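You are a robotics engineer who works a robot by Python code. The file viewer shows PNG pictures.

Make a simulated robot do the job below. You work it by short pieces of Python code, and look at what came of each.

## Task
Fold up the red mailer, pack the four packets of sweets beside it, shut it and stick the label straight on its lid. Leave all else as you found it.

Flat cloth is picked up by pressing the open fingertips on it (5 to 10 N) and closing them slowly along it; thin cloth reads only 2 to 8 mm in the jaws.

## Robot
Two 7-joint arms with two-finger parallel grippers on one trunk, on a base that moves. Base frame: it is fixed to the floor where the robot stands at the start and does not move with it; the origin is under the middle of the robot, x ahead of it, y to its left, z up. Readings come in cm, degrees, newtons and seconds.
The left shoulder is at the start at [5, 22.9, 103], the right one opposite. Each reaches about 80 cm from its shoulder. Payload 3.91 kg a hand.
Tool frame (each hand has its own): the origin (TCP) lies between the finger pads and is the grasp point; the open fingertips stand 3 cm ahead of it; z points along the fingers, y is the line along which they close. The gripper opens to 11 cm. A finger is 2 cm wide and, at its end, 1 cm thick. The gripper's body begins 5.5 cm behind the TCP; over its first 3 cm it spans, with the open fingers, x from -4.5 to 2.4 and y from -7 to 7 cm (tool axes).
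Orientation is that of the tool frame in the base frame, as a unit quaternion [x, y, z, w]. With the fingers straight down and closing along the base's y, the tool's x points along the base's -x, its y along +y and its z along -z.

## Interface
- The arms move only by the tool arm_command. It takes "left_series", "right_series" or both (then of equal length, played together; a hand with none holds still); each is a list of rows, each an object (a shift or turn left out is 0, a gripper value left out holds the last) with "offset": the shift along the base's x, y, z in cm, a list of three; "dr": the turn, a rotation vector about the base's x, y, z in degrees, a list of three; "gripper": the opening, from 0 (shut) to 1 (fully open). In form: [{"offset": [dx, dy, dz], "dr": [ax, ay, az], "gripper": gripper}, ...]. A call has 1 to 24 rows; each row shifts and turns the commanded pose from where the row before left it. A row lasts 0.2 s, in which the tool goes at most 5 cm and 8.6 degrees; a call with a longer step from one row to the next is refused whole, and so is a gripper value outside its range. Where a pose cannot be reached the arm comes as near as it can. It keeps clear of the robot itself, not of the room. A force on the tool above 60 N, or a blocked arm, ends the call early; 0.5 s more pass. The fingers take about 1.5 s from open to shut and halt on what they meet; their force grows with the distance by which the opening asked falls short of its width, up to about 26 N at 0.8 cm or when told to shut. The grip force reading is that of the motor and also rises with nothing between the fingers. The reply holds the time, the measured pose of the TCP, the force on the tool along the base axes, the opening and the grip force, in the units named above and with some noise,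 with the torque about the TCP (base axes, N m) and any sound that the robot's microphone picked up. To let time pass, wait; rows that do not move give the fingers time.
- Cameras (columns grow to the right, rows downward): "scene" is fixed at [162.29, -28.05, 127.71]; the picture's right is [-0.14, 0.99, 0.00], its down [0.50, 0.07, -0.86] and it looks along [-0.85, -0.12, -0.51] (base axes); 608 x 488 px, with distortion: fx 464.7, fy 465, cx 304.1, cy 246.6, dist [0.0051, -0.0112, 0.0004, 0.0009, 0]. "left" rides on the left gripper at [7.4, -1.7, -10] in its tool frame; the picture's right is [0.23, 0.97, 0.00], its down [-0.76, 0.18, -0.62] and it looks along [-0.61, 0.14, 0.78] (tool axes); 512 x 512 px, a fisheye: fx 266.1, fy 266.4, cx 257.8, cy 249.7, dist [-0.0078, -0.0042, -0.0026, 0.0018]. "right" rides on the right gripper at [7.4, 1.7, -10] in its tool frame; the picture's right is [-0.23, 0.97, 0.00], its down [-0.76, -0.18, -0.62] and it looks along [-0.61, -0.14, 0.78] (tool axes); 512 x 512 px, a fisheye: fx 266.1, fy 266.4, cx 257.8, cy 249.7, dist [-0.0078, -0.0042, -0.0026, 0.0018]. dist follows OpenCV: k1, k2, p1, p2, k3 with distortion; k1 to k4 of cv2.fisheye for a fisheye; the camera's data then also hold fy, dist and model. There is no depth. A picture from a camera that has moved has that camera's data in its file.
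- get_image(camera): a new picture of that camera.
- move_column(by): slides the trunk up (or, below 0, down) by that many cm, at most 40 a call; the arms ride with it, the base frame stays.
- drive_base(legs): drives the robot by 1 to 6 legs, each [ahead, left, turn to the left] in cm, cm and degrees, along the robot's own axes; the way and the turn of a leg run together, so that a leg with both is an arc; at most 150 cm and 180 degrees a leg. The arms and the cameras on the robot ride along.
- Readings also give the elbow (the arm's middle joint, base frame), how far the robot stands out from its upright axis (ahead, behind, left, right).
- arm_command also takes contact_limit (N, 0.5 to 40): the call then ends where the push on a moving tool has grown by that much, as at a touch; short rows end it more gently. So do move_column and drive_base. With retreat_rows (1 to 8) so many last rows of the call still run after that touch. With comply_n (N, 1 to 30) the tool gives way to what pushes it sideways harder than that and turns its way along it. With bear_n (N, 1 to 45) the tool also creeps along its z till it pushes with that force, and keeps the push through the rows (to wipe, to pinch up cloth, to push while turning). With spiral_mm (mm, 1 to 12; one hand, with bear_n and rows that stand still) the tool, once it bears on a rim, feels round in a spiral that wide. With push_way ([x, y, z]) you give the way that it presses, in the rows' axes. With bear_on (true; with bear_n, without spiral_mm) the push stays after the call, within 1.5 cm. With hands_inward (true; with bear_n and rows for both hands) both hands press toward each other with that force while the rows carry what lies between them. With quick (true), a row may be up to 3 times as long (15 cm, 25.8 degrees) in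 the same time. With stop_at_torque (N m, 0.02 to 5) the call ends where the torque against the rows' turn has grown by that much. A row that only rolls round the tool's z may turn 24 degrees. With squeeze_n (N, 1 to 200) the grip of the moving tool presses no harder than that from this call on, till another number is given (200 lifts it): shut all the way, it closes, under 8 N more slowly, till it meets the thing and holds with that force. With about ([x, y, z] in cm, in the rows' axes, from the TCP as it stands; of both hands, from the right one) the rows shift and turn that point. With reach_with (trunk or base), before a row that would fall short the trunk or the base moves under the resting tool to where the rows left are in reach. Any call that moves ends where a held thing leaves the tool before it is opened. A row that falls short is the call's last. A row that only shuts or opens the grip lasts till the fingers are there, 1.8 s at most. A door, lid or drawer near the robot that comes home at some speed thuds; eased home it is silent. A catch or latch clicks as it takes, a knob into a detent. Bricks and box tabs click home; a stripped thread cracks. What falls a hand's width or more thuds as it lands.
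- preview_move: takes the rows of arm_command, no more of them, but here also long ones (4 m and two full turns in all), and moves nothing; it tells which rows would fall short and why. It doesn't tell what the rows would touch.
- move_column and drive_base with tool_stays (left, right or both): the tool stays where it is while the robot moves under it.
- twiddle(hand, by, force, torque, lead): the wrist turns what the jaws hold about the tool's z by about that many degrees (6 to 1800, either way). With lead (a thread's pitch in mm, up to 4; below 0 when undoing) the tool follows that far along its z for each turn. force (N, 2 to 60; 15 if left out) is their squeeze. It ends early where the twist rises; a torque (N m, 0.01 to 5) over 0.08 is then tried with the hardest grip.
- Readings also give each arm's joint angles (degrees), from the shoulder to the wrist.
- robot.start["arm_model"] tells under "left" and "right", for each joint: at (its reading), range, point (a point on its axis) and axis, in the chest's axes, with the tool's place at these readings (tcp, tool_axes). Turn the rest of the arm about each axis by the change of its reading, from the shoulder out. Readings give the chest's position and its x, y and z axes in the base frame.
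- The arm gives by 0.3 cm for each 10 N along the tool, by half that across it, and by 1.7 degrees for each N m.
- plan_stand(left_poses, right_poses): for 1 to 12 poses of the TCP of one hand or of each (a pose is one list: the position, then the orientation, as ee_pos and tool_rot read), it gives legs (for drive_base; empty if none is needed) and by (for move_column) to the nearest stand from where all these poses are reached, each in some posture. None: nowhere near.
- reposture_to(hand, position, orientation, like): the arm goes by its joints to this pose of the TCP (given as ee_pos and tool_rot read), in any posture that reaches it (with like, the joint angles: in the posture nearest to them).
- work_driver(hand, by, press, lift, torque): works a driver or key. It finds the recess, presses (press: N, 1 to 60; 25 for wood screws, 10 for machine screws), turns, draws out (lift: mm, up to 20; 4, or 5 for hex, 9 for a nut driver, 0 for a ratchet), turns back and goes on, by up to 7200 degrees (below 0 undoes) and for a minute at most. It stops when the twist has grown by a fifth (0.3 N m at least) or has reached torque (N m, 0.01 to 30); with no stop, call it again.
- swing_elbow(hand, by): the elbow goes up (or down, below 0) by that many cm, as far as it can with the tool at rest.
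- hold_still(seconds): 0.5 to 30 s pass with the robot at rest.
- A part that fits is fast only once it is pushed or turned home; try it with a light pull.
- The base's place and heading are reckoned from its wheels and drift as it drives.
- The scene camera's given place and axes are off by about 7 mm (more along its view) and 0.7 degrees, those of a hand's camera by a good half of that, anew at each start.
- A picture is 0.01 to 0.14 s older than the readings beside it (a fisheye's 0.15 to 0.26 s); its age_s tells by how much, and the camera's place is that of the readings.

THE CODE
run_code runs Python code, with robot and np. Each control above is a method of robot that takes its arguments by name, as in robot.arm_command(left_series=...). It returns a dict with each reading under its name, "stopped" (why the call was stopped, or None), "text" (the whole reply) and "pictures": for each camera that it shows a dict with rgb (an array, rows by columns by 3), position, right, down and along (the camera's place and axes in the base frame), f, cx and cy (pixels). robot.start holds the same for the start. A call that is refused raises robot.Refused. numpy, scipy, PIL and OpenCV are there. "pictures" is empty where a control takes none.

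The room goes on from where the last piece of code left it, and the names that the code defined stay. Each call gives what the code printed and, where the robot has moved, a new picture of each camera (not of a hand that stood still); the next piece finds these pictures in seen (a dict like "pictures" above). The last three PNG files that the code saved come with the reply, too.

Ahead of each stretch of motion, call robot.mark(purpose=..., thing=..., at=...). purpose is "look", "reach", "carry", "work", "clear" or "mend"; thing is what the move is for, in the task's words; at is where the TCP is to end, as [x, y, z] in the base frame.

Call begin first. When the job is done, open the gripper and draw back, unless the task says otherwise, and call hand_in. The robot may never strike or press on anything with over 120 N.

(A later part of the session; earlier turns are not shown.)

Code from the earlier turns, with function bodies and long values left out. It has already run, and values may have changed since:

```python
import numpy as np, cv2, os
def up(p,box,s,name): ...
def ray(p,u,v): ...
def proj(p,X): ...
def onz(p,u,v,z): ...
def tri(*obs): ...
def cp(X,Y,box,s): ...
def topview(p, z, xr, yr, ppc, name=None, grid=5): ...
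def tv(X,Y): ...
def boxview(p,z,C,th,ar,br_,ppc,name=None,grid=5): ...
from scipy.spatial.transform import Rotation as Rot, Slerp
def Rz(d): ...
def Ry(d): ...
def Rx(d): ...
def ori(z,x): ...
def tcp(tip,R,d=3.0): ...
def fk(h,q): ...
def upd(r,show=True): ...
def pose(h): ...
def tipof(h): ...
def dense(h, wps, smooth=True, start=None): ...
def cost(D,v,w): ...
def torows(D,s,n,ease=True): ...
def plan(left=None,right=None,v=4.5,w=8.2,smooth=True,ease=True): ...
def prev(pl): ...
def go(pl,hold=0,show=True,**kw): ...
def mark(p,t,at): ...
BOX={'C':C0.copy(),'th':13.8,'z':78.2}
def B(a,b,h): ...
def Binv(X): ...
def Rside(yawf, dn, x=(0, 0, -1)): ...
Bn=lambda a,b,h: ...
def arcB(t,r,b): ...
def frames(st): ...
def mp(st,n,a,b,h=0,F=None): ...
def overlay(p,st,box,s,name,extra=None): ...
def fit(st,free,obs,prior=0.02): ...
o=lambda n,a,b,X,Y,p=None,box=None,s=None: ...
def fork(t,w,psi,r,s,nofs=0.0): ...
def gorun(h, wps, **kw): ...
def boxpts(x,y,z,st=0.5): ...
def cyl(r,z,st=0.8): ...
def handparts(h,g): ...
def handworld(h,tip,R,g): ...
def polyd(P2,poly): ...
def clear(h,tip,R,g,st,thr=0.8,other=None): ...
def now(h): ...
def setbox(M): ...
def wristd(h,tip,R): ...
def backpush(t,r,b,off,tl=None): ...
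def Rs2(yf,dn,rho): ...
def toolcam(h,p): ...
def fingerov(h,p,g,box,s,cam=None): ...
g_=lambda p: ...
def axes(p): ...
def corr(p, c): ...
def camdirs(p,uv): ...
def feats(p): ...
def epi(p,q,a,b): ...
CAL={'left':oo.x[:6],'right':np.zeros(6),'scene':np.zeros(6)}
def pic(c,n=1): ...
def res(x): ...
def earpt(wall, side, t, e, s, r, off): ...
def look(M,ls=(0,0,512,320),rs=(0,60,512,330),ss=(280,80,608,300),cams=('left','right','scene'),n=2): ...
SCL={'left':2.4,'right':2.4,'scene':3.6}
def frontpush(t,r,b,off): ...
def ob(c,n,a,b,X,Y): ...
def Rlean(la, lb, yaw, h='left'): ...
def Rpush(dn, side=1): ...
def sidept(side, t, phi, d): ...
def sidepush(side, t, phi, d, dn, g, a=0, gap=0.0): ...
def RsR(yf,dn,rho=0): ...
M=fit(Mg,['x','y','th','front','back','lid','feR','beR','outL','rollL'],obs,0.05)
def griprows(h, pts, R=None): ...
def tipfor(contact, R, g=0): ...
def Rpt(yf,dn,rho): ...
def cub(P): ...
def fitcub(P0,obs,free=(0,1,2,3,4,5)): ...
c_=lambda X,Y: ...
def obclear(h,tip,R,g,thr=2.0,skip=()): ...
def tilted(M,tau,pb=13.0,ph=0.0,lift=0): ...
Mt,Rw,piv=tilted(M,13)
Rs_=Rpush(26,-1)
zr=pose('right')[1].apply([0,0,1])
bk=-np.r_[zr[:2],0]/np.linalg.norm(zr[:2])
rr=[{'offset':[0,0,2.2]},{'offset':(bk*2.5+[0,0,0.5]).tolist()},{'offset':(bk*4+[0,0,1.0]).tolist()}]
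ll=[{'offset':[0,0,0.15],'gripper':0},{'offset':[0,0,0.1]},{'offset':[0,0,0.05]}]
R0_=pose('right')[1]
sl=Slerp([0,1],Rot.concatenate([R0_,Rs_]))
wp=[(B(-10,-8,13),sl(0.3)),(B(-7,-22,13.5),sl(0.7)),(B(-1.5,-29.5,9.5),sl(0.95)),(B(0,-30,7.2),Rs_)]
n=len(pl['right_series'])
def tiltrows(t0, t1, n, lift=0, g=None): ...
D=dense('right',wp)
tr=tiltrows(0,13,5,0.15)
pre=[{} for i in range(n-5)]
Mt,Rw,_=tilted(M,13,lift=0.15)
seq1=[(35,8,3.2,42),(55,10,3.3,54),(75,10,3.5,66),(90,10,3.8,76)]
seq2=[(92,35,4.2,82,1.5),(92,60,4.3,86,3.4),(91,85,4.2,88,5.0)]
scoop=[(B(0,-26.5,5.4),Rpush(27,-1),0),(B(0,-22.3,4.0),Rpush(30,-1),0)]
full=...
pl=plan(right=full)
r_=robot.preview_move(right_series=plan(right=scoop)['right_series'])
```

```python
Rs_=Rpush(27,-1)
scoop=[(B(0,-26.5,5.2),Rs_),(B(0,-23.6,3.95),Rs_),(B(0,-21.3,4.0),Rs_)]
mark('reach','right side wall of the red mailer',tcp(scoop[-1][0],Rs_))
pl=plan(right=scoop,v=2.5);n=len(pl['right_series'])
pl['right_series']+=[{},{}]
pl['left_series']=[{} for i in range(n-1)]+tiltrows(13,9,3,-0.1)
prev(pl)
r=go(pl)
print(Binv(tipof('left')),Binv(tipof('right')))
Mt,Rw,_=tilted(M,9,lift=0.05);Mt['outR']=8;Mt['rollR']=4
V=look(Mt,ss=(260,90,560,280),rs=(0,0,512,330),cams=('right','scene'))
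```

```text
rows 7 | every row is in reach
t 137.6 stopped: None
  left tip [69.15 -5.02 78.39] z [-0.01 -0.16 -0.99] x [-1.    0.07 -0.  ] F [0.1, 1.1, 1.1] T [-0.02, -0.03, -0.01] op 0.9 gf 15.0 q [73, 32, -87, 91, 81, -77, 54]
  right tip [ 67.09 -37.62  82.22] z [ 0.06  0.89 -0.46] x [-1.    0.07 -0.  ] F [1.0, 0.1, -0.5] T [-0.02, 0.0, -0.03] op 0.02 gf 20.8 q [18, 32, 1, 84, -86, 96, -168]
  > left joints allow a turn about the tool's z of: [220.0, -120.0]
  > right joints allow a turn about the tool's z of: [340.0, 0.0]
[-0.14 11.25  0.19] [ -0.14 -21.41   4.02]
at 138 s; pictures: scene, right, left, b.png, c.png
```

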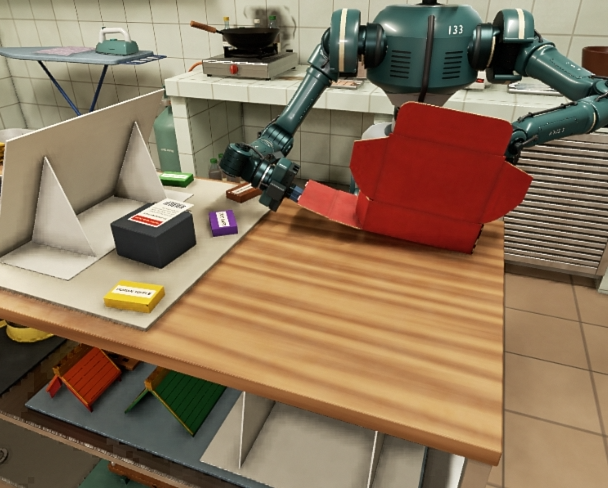

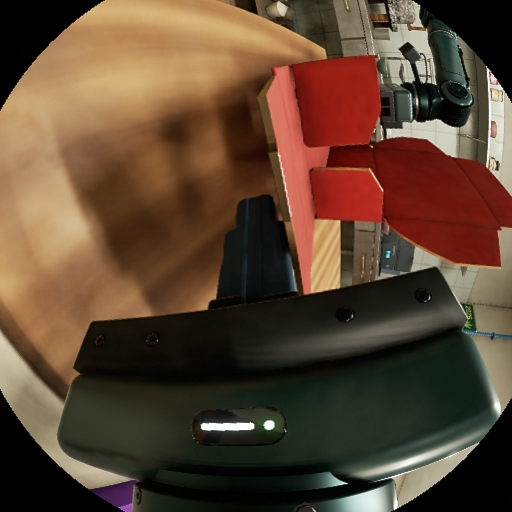

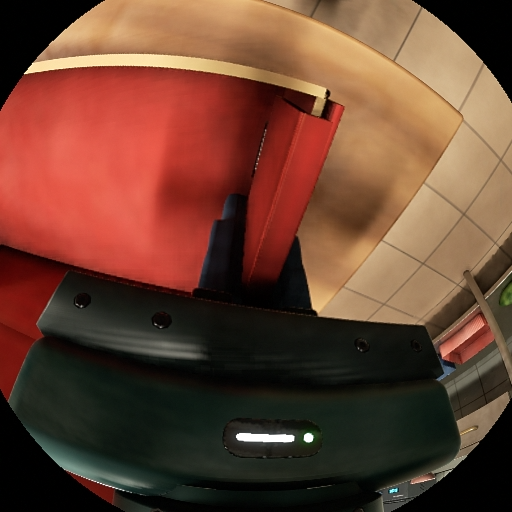

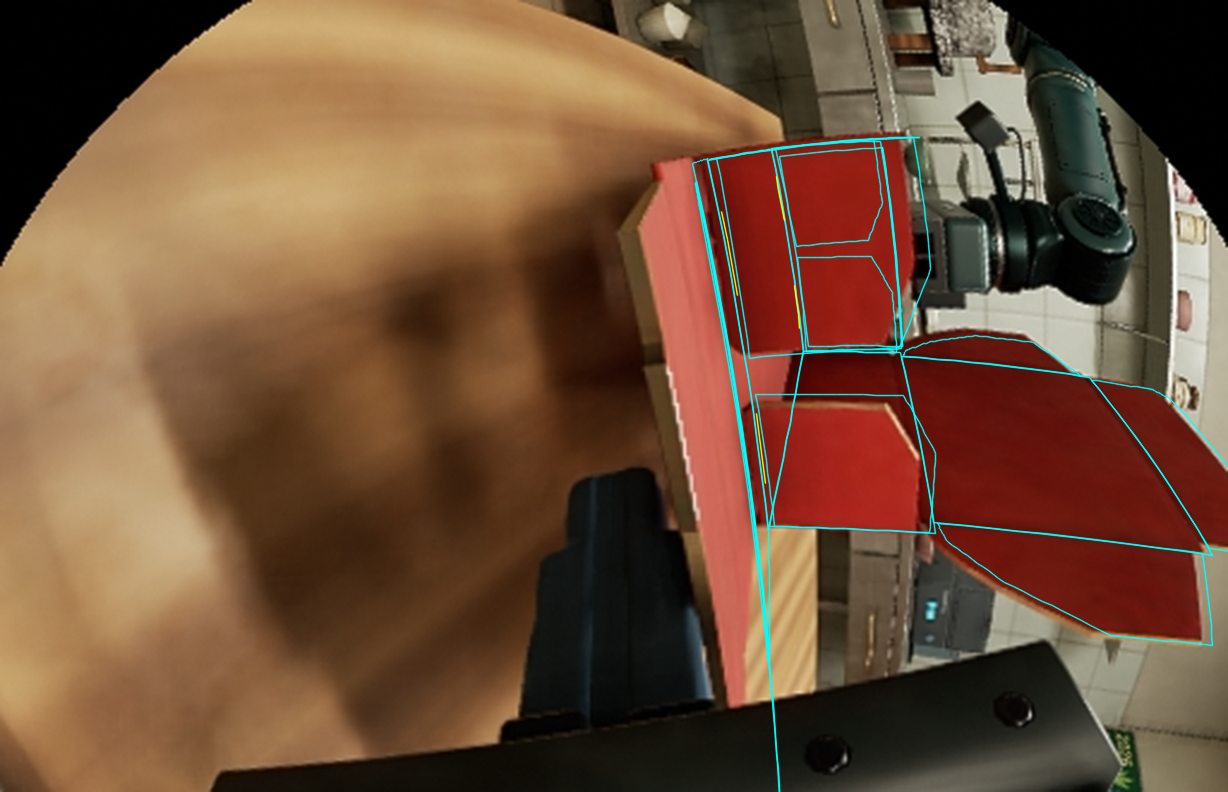

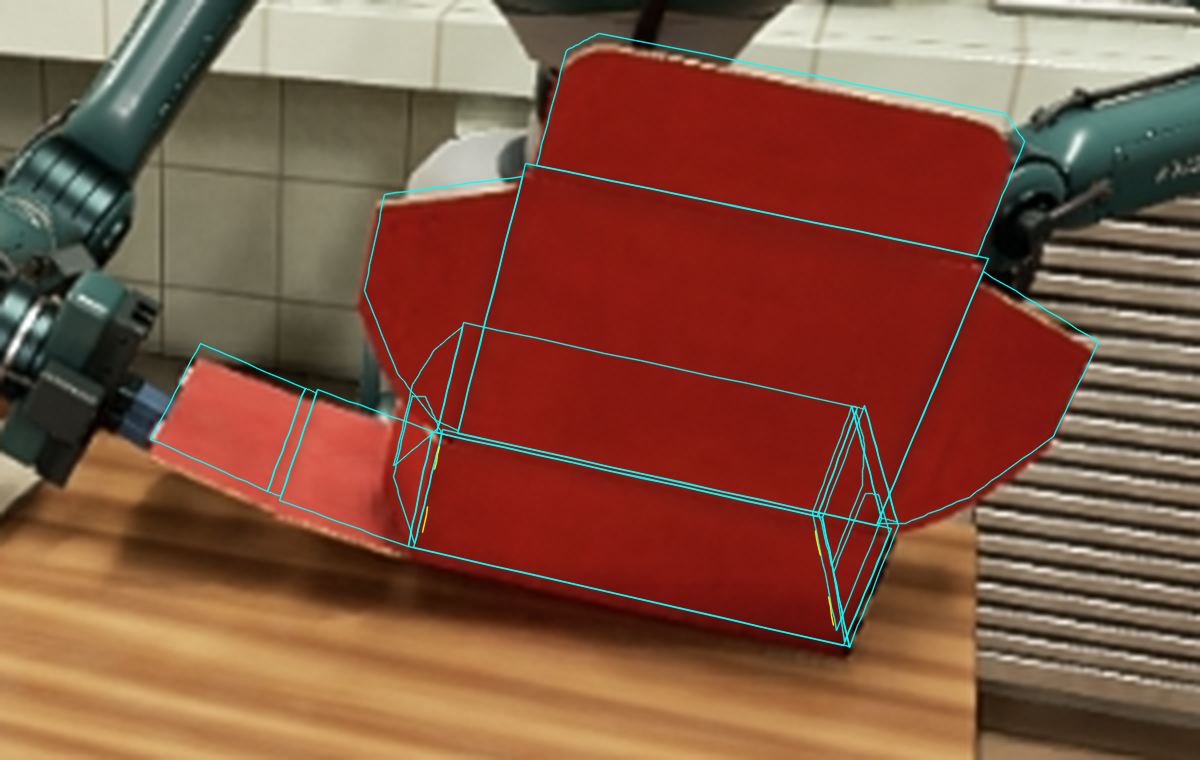

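```python
Rf=Rlean(0,-2.5,0);tf=B(0,8.0,0.45)
Rw=Rz(BOX['th'])*Rx(-9)*Rz(-BOX['th'])
t1=piv+Rw.apply(B(0,8.0,0.3)-piv);R1=Rw*Rlean(0,0,0)
mark('work','hold the red mailer down by its floor',tcp(tf,Rf))
p0,R0_=pose('left');rows=[]
P=[p0]+[p0+(tcp(t1,R1)-p0)*f+[0,0,0.12*(f<0.9)] for f in(0,0.12,0.35,0.58,0.8,1.0)]
for i in range(6): rows.append({'offset':(P[i+1]-P[i]).tolist(),'gripper':min(9,2.4+1.5*i)/11})
sl=Slerp([0,1],Rot.concatenate([R0_,Rf]));cur=P[-1];Rc=R0_
for f in(0.2,0.55,0.85,1.0):
    Ri=sl(f);nx=tcp(t1+(tf-t1)*f,Ri);rows.append({'offset':(nx-cur).tolist(),'dr':(Ri*Rc.inv()).as_rotvec(degrees=True).tolist()});cur=nx;Rc=Ri
r=upd(robot.arm_command(left_series=rows,squeeze_n=200))
print(Binv(tipof('left')))
if not r['stopped']:
    r=upd(robot.arm_command(left_series=[{},{},{}],bear_n=14,push_way=[0,0,-1],bear_on=True))
print(Binv(tipof('left')),Binv(tipof('right')))
M['outR']=28;M['rollR']=6
V=look(M,ss=(260,90,560,280),rs=(0,0,512,330))
```

```text
t 139.9 stopped: None
  left tip [69.09 -8.24 78.82] z [ 0.01  0.03 -1.  ] x [-1.    0.06 -0.  ] F [-1.0, -1.3, 4.7] T [-0.3, 0.04, 0.03] op 8.94 gf 0.2 q [77, 21, -92, 86, 78, -85, 63]
  right tip [ 67.07 -37.62  82.19] z [ 0.06  0.89 -0.46] x [-1.    0.07 -0.  ] F [-0.6, -0.5, -1.1] T [-0.01, 0.04, 0.0] op 0.02 gf 20.2 q [18, 32, 1, 84, -86, 96, -169]
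  > left joints allow a turn about the tool's z of: [230.0, -110.0]
[0.   8.03 0.62]
t 140.6 stopped: None
  left tip [69.08 -8.31 78.44] z [ 0.    0.03 -1.  ] x [-1.    0.06 -0.  ] F [-1.4, 1.5, 10.6] T [-0.48, 0.11, -0.03] op 8.92 gf 0.1 q [77, 21, -92, 86, 77, -84, 62]
  right tip [ 67.07 -37.58  82.19] z [ 0.06  0.89 -0.46] x [-1.    0.07 -0.  ] F [0.7, 0.1, -3.4] T [-0.08, -0.02, -0.02] op 0.02 gf 20.2 q [18, 32, 1, 84, -86, 96, -169]
  > left_mean force: [-1.16, 0.02, 7.12]
  > left_still pressing with: 14
  > right_mean force: [0.18, 0.28, -2.29]
  > left joints allow a turn about the tool's z of: [230.0, -110.0]
[-0.    7.96  0.24] [ -0.16 -21.38   3.99]
at 141 s; pictures: scene, left, a.png, b.png, c.png
```

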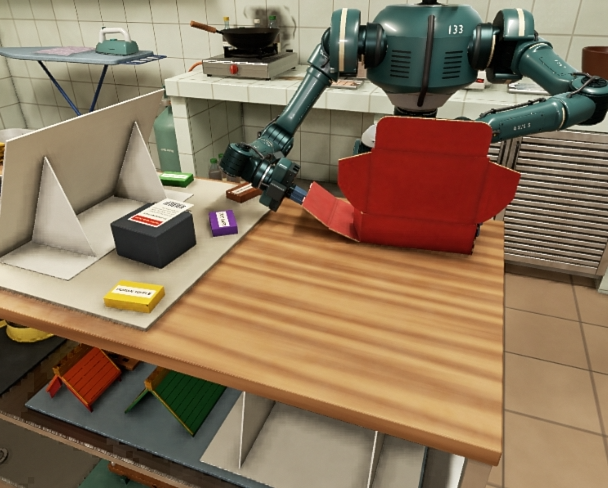

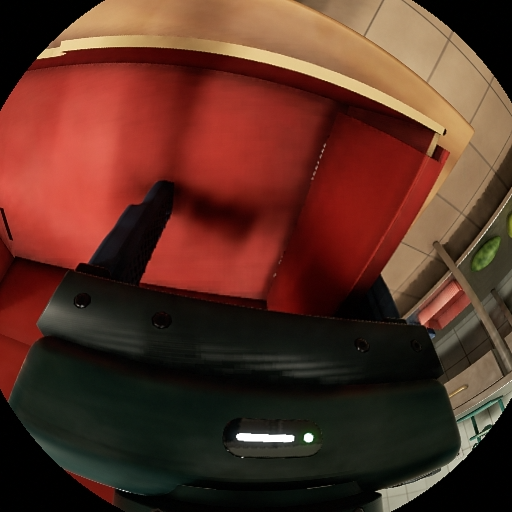

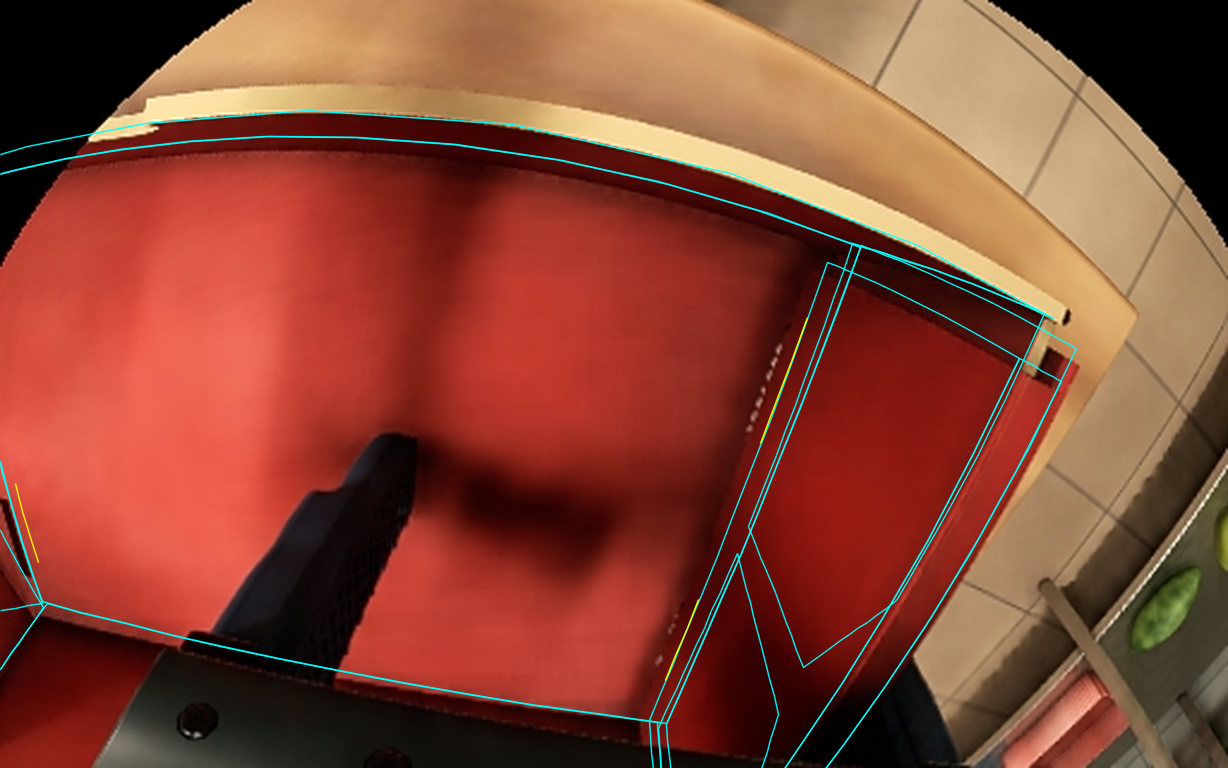

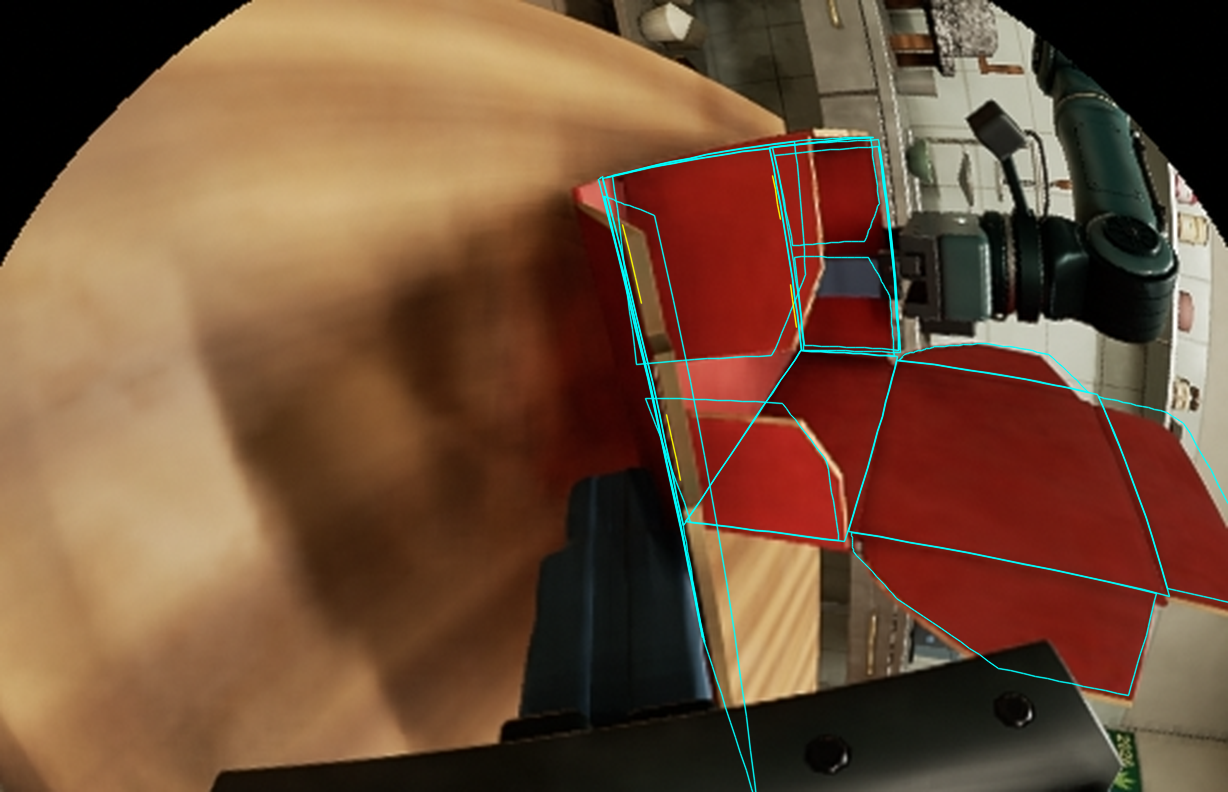

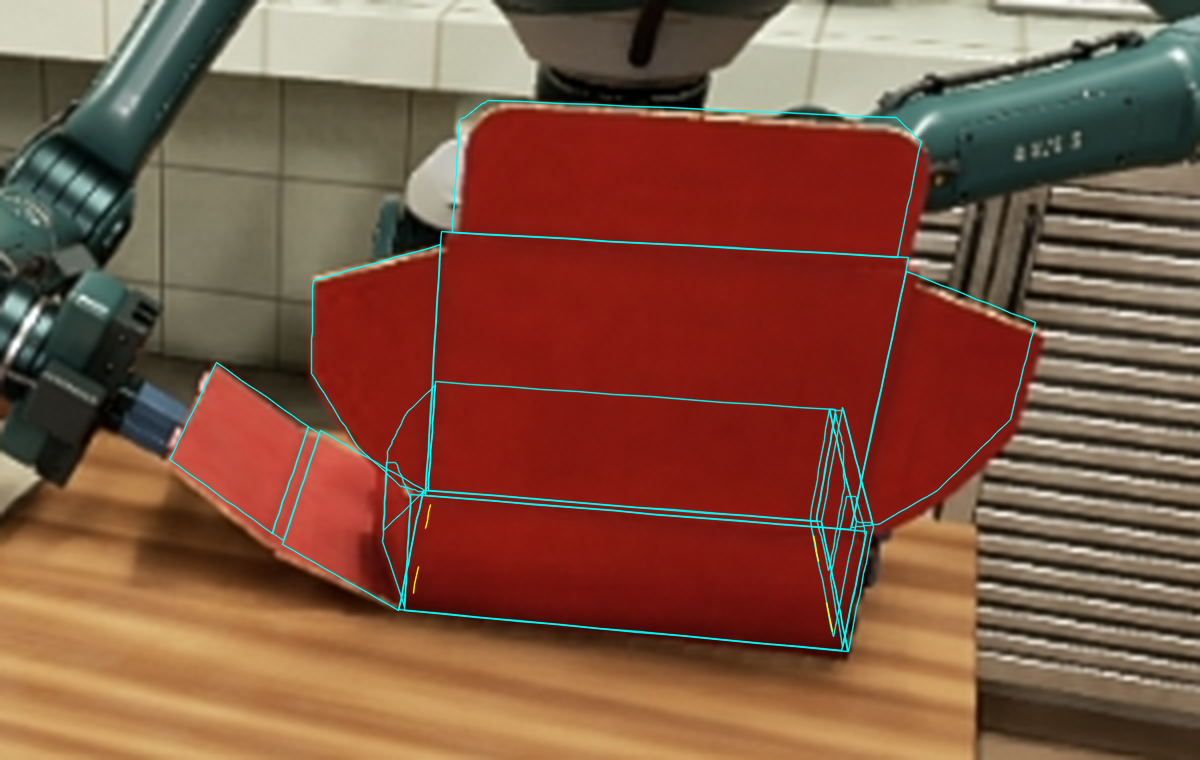

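```python
Lp=pic('left',4)
up(g_(Lp),(0,150,130,300),7,'a.png');up(g_(Lp),(240,80,470,320),4.5,'b.png')
boxview(g_(Lp),78.2,BOX['C'],BOX['th'],(-10,10),(-14,14),40,'c.png',grid=1)
```

```text
at 141 s; pictures: a.png, b.png, c.png
```

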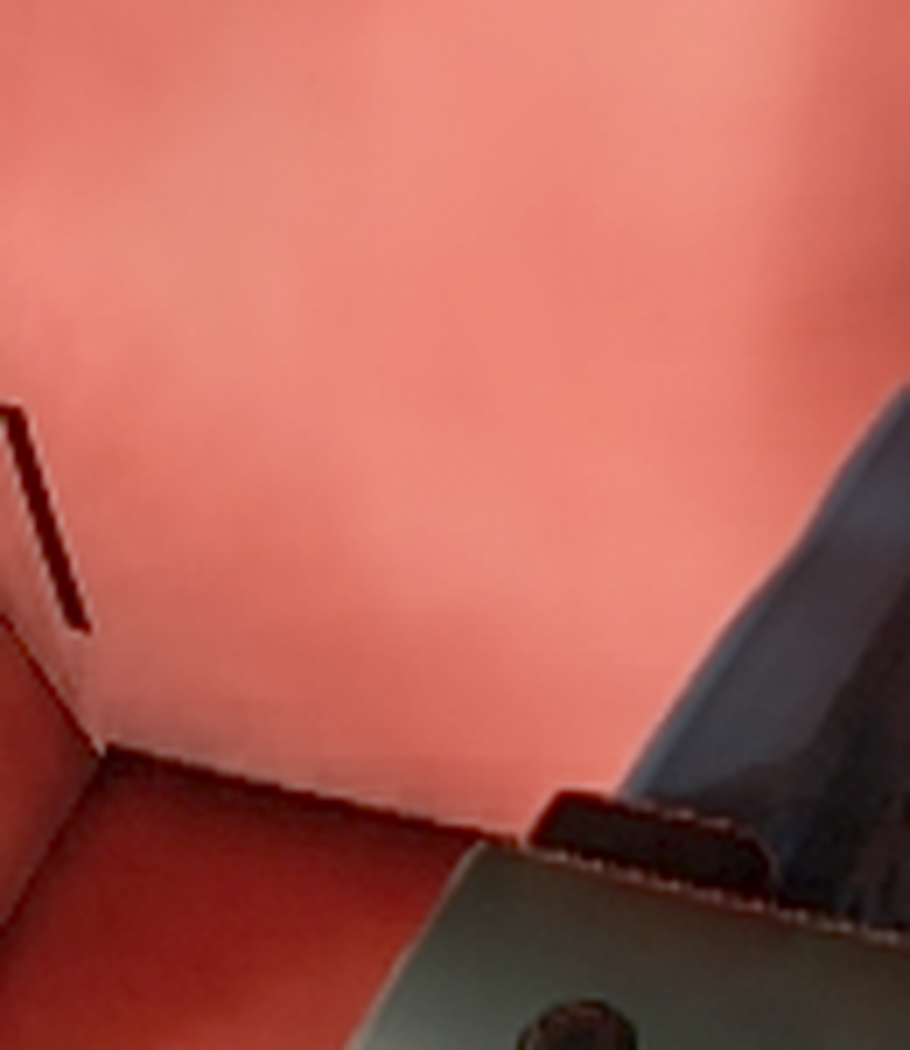

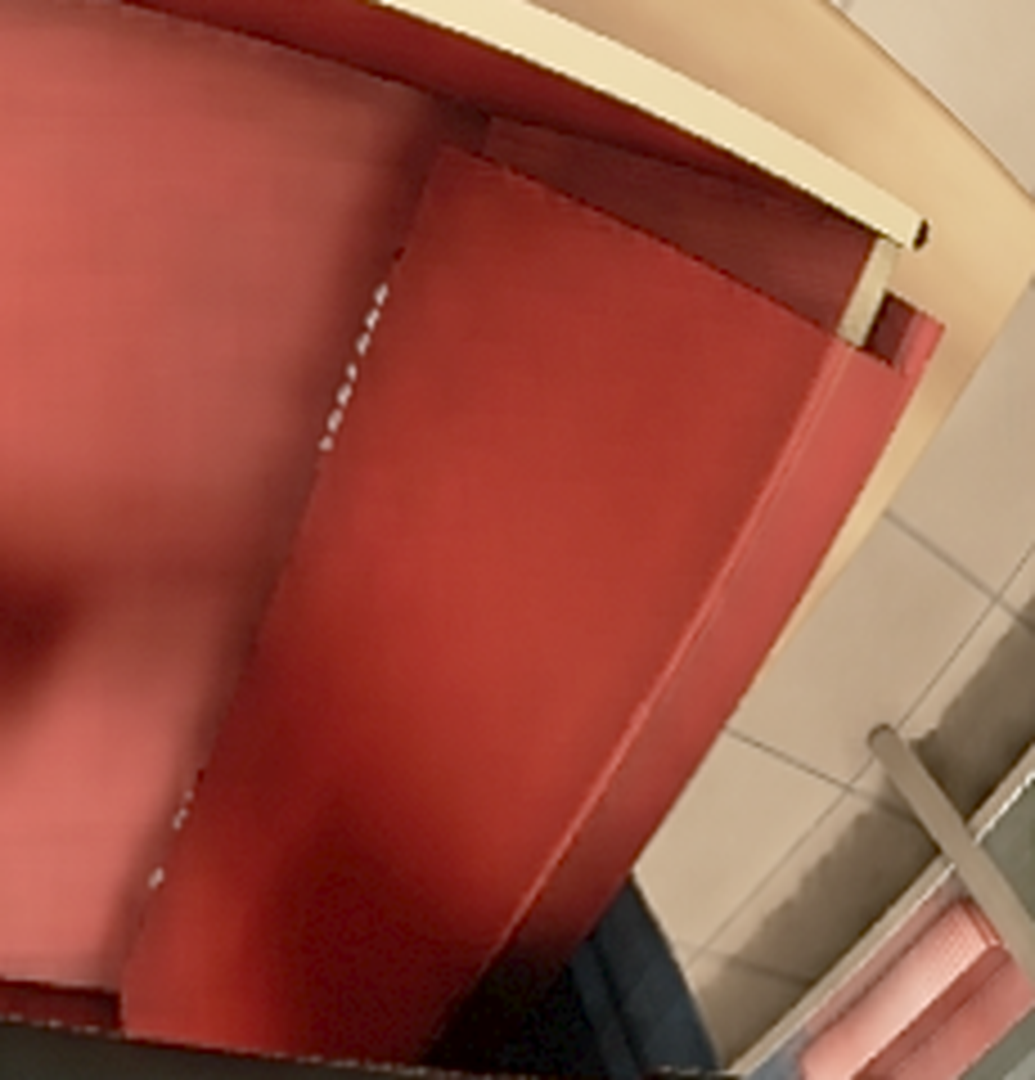

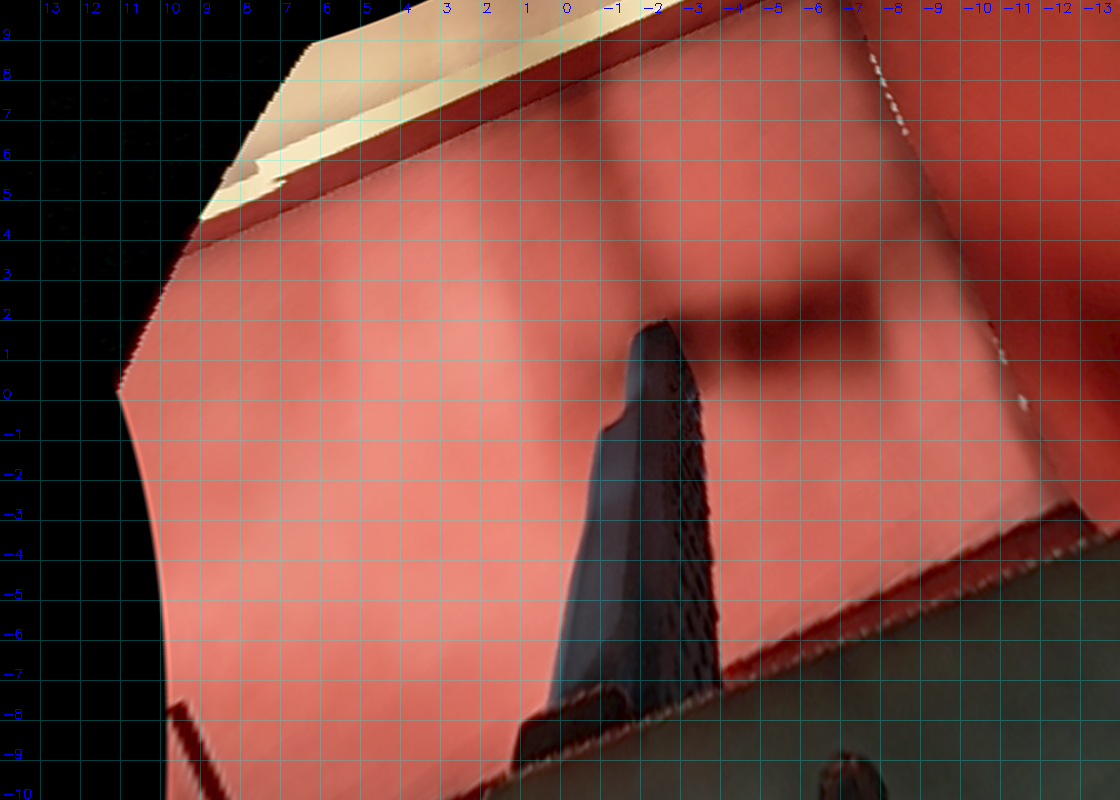

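```python
for nm,(X,Y,o_,s_) in {'slotR near':(12,408,(0,150),7),'slotR far':(80,630,(0,150),7),'corner BR':(103,745,(0,150),7),'back crease':(480,832,(0,150),7),'inL front':(443,147,(240,80),4.5),'inL back':(124,990,(240,80),4.5),'front crease1':(80,0,(240,80),4.5),'front crease2':(425,92,(240,80),4.5),'slotL a':(383,286,(240,80),4.5),'slotL b':(324,448,(240,80),4.5),'back crease2':(0,978,(240,80),4.5)}.items():
    print(nm,np.round(Binv(onz(Lp,*cp(X,Y,o_,s_),78.2)),2))
for nm,(X,Y) in {'top in front':(838,340),'top out front':(943,328),'top in far':(470,990),'top out far':(600,915),'front wall top L':(920,232)}.items():
    print(nm,np.round(Binv(onz(Lp,*cp(X,Y,(240,80),4.5),85.4)),2))
```

```text
slotR near [  3.09 -11.88   0.  ]
slotR far [  6.29 -11.89   0.  ]
corner BR [  8.26 -12.34   0.  ]
back crease [ 8.02 -5.59  0.  ]
inL front [-6.53 10.72  0.  ]
inL back [ 7.41 10.76  0.  ]
front crease1 [-6.98  6.47  0.  ]
front crease2 [-7.07 10.31  0.  ]
slotL a [-4.73 10.6   0.  ]
slotL b [-2.57 10.6   0.  ]
back crease2 [7.54 8.65 0.  ]
top in front [-6.86 10.95  7.2 ]
top out front [-7.27 11.72  7.2 ]
top in far [-1.13 10.96  7.2 ]
top out far [-2.13 11.67  7.2 ]
front wall top L [-7.74 11.21  7.2 ]
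at 141 s; pictures: none, as the robot has not moved
```

```python
M['y']-=0.2;M['x']+=0.15;setbox(M)
seq1=[(35,8,3.2,34),(55,10,3.3,50),(75,10,3.5,64),(90,10,3.8,76)]
wp=[sidepush(-1,*s,0) for s in seq1]
for w,s in zip(wp,seq1):
    st=dict(M);st.update(outR=s[0],rollR=s[1]);print(np.round(Binv(w[0]),1),clear('right',*w,st,thr=1.0,other=now('left')))
pl=plan(right=wp,v=2.5,w=7);prev(pl)
mark('work','fold up the right side wall of the red mailer',tcp(wp[-1][0],wp[-1][1]))
r=go(pl)
M.update(outR=90,rollR=10,feR=88,beR=88)
V=look(M,ss=(260,90,560,280),rs=(0,0,512,330))
```

```text
[ -0.  -21.1   5.7] ['f+/inR 0.0', 'f-/inR 1.0']
[  0.  -18.5   8.8] ['f+/inR 0.0', 'f-/inR 1.0']
[  0.  -15.   10.7] ['f+/inR 0.0', 'f-/inR 0.9']
[ -0.  -12.1  11.5] ['f+/inR 0.0', 'f-/inR 0.9']
rows 8 | every row is in reach
t 143.4 stopped: None
  left tip [69.18 -8.35 78.32] z [ 0.01  0.02 -1.  ] x [-1.    0.06 -0.01] F [-2.4, 2.2, 13.5] T [-0.54, 0.1, -0.11] op 8.91 gf 0.0 q [77, 20, -91, 85, 77, -84, 62]
  right tip [ 67.86 -28.48  89.76] z [ 0.02  0.24 -0.97] x [-1.    0.06 -0.  ] F [-0.1, 0.7, -0.8] T [-0.01, 0.01, -0.03] op 0.02 gf 20.5 q [58, 34, -46, 102, -105, 105, -122]
  > left_still pressing with: 14
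  > right joints allow a turn about the tool's z of: [290.0, -50.0]
at 143 s; pictures: scene, right, a.png, b.png, c.png
```

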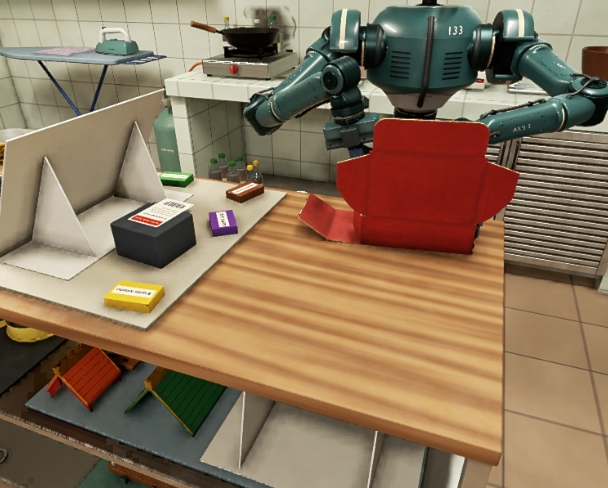

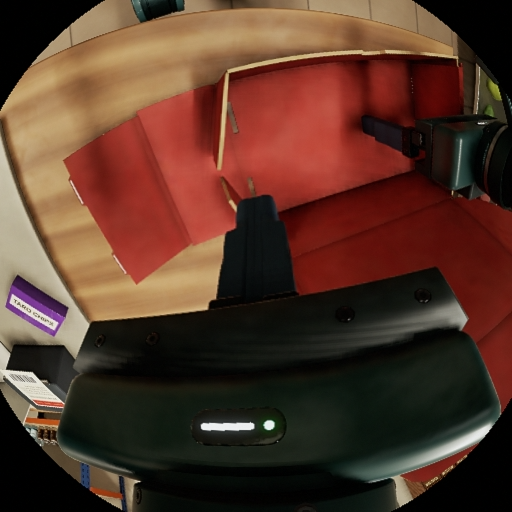

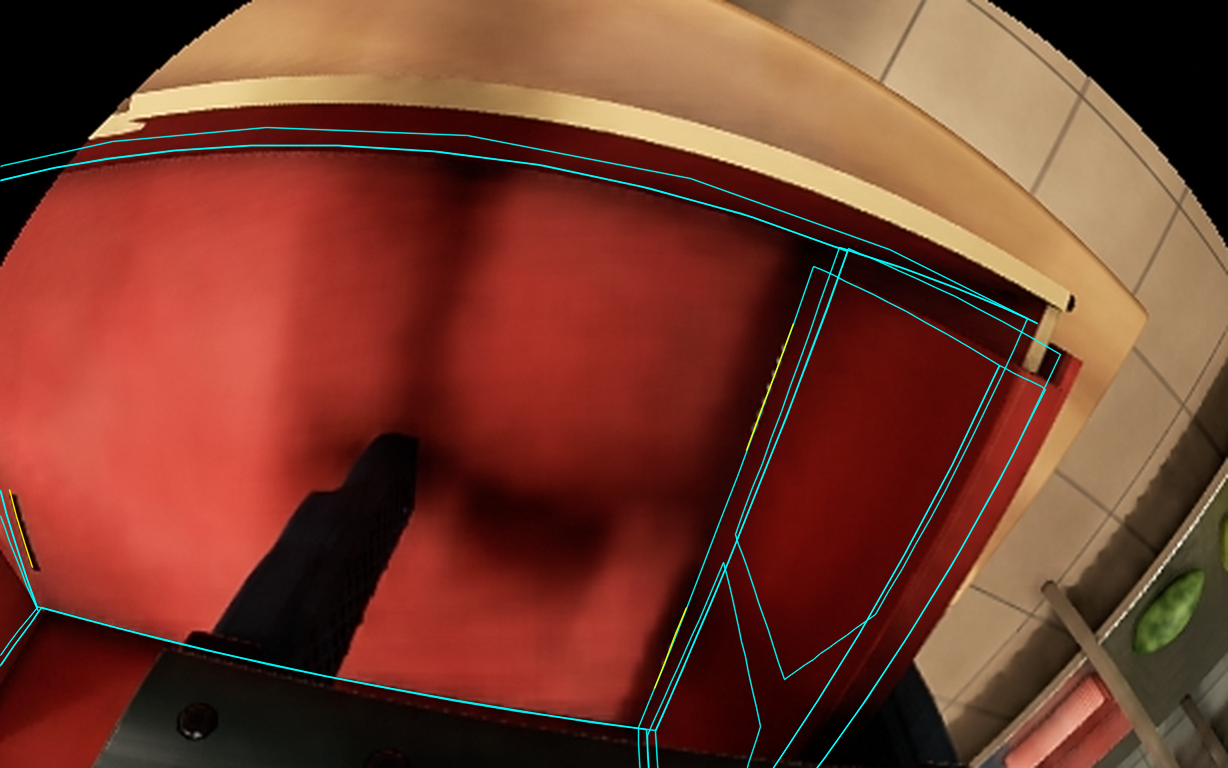

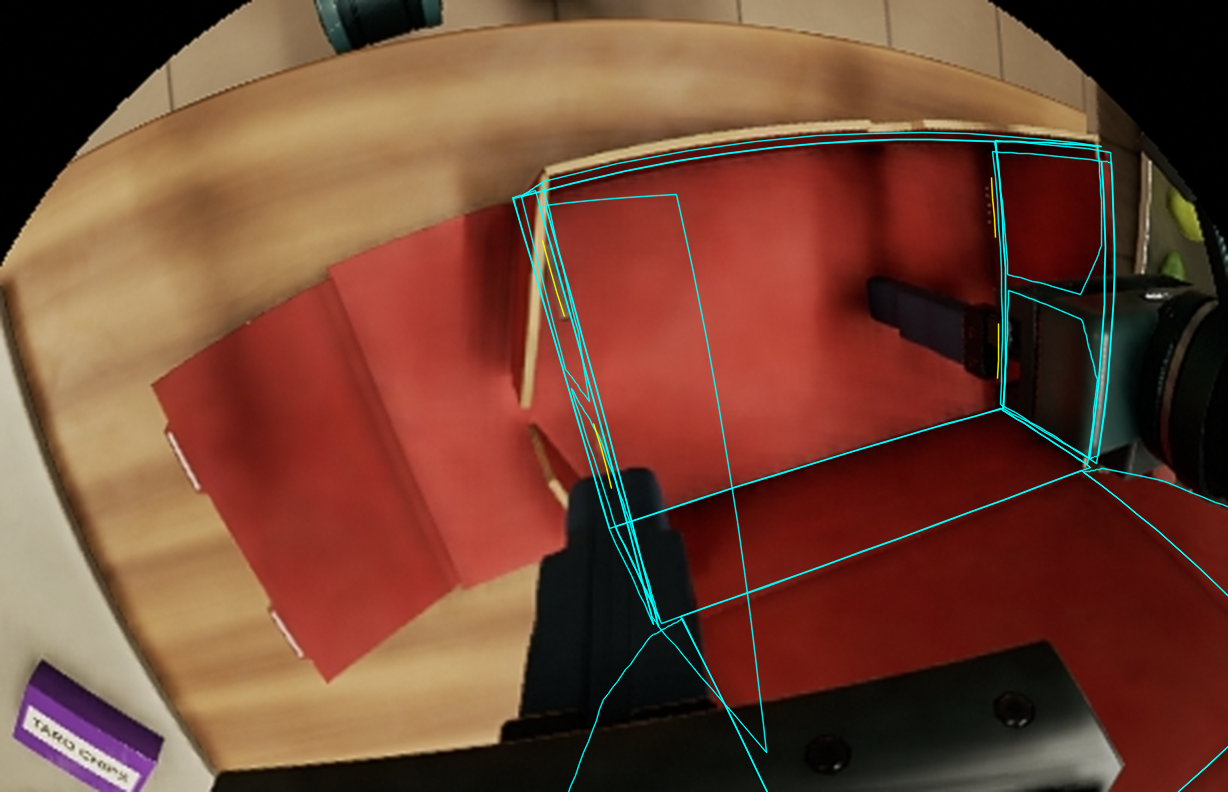

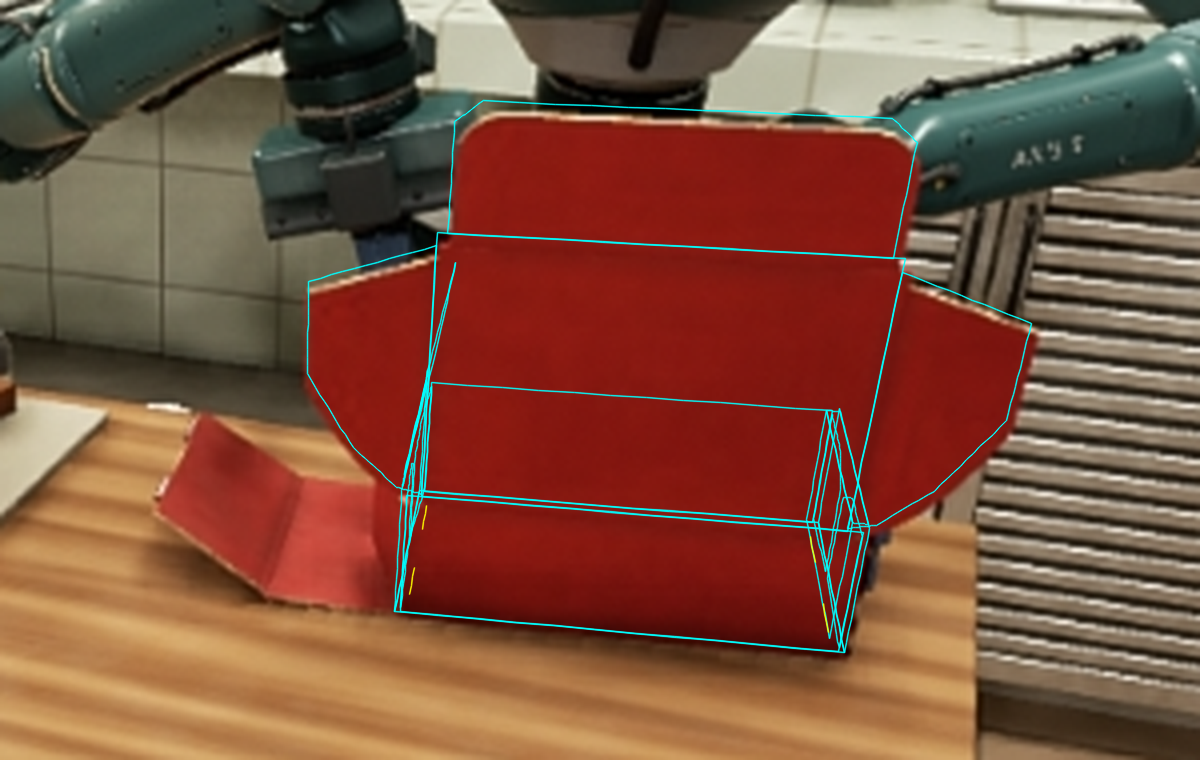

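```python
Rp=pic('right',4);Sp=pic('scene',6);Lp=pic('left',3)
up(g_(Rp),(170,50,300,240),6,'a.png');up(g_(Rp),(40,60,260,310),4,'b.png');up(g_(Sp),(285,170,385,255),10,'c.png')
print(CAL)
```

```text
{'left': array([ 0.22, -0.06,  0.15,  0.37,  0.44, -0.36]), 'right': array([0., 0., 0., 0., 0., 0.]), 'scene': array([ 0.36, -0.09, -0.5 , -0.02,  0.08,  0.62])}
at 143 s; pictures: a.png, b.png, c.png
```

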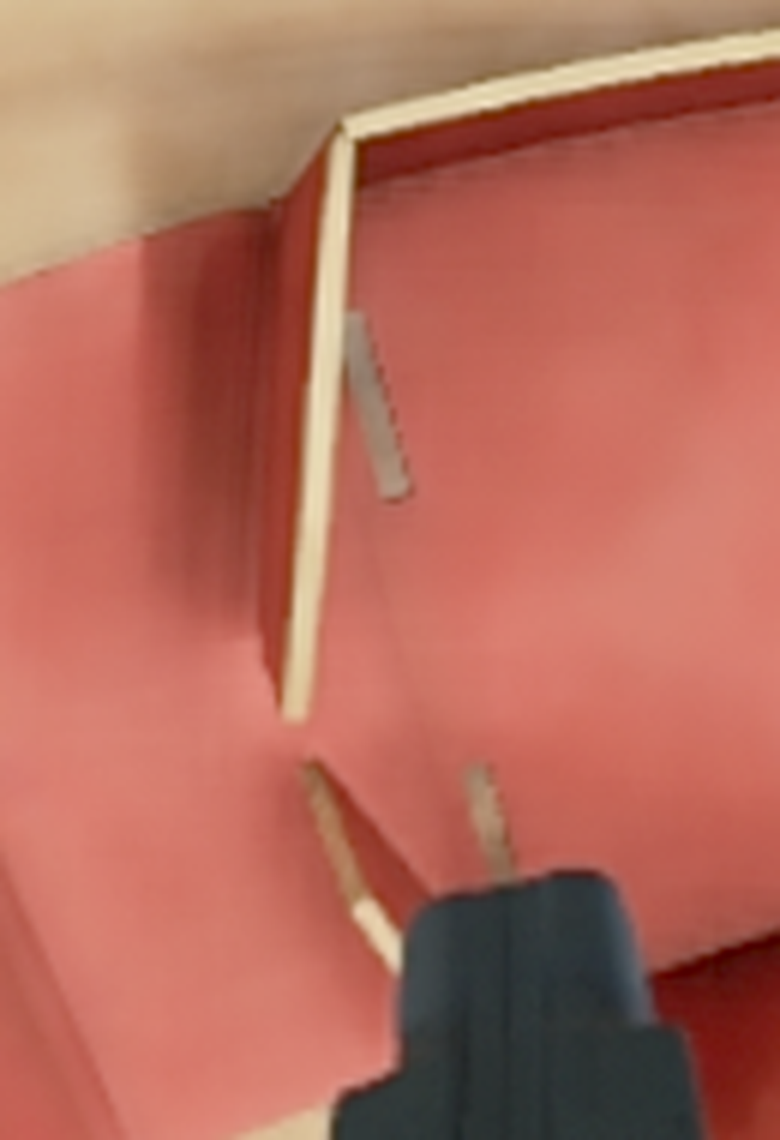

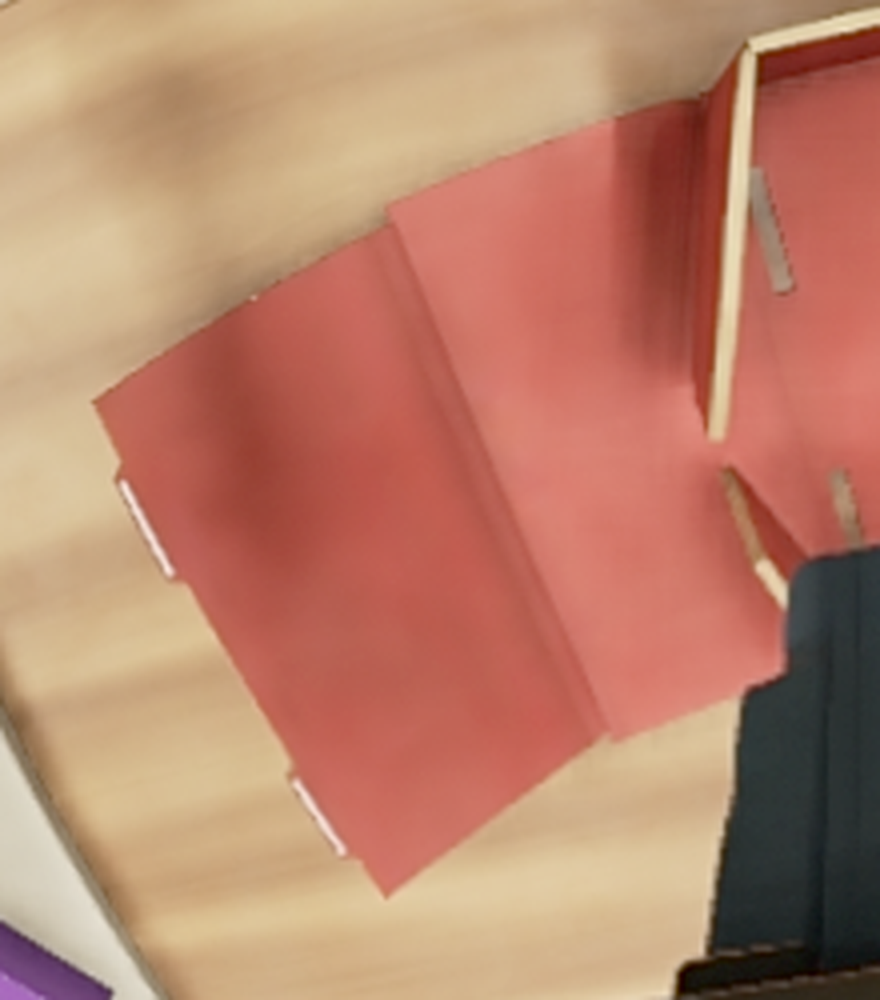

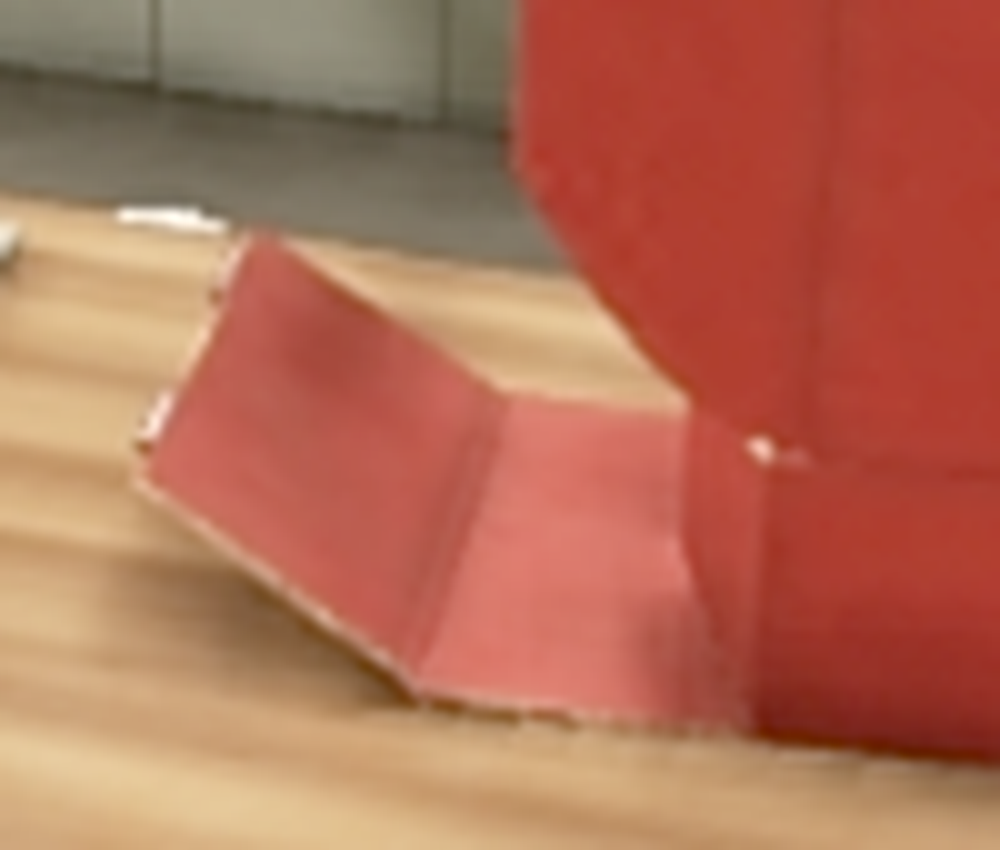

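```python
A_=lambda n,a,b,X,Y:(Rp,n,a,b,*cp(X,Y,(170,50),6))
B_=lambda n,a,b,X,Y:(Rp,n,a,b,*cp(X,Y,(40,60),4))
C_=lambda n,a,b,X,Y:(Sp,n,a,b,*cp(X,Y,(285,170),10))
obs=[A_('base',-5.5,-10.95,352,316),A_('base',-2.35,-10.95,396,492),A_('base',2.35,-10.95,478,766),A_('feR',-14.15,-11.25,346,134),A_('feR',-12.6,-18.25,300,718),A_('beR',7.65,-18.25,312,762),A_('beR',12.7,-18.25,360,901),
B_('outR',-7.45,-18.75,385,206),B_('outR',7.45,-18.75,613,743),B_('inR',-6.85,-26.25,94,402),B_('inR',6.85,-26.25,388,898),
C_('inR',-6.85,-26.25,262,228),C_('inR',6.85,-26.25,142,476),C_('outR',7.45,-18.75,420,686),C_('outR',-7.45,-18.75,505,392)]
M.update(outR=3,rollR=38,feR=70,beR=70)
M2=fit(M,['x','y','th','z','front','back','feR','beR','outR','rollR'],obs)
for n,a,b in(('feR',-7.65,-18.25),('feR',-12.6,-18.25),('beR',7.65,-18.25),('beR',12.7,-18.25),('inR',0,-26.25)): print(n,np.round(Binv(mp(M2,n,a,b)),2))
overlay(g_(Rp),M2,(0,0,512,330),2.4,'a.png');overlay(g_(Lp),M2,(0,0,512,330),2.4,'b.png');overlay(Sp,M2,(260,90,560,280),4,'c.png')
```

```text
{'x': 68.88, 'y': -16.28, 'th': -3.32, 'z': 78.24, 'front': 84.58, 'back': 84.93, 'feR': 70.7, 'beR': 70.8, 'outR': 3.21, 'rollR': 32.6} res [[-0.6, -1.0], [1.2, 1.3], [0.0, -0.1], [-0.5, -0.1], [0.0, 0.5], [-0.9, -2.1], [0.2, 0.3], [1.3, 0.7], [0.7, -0.5], [0.1, -0.8], [-0.0, 0.4], [-0.9, -0.6], [-0.6, 0.0], [-0.7, -0.1], [0.3, -0.2]]
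feR [ -0.64 -13.39   0.92]
feR [ -1.11 -13.39   5.84]
beR [  1.04 -13.37   0.88]
beR [  1.49 -13.36   5.91]
inR [  0.27 -24.74   4.64]
at 143 s; pictures: a.png, b.png, c.png
```

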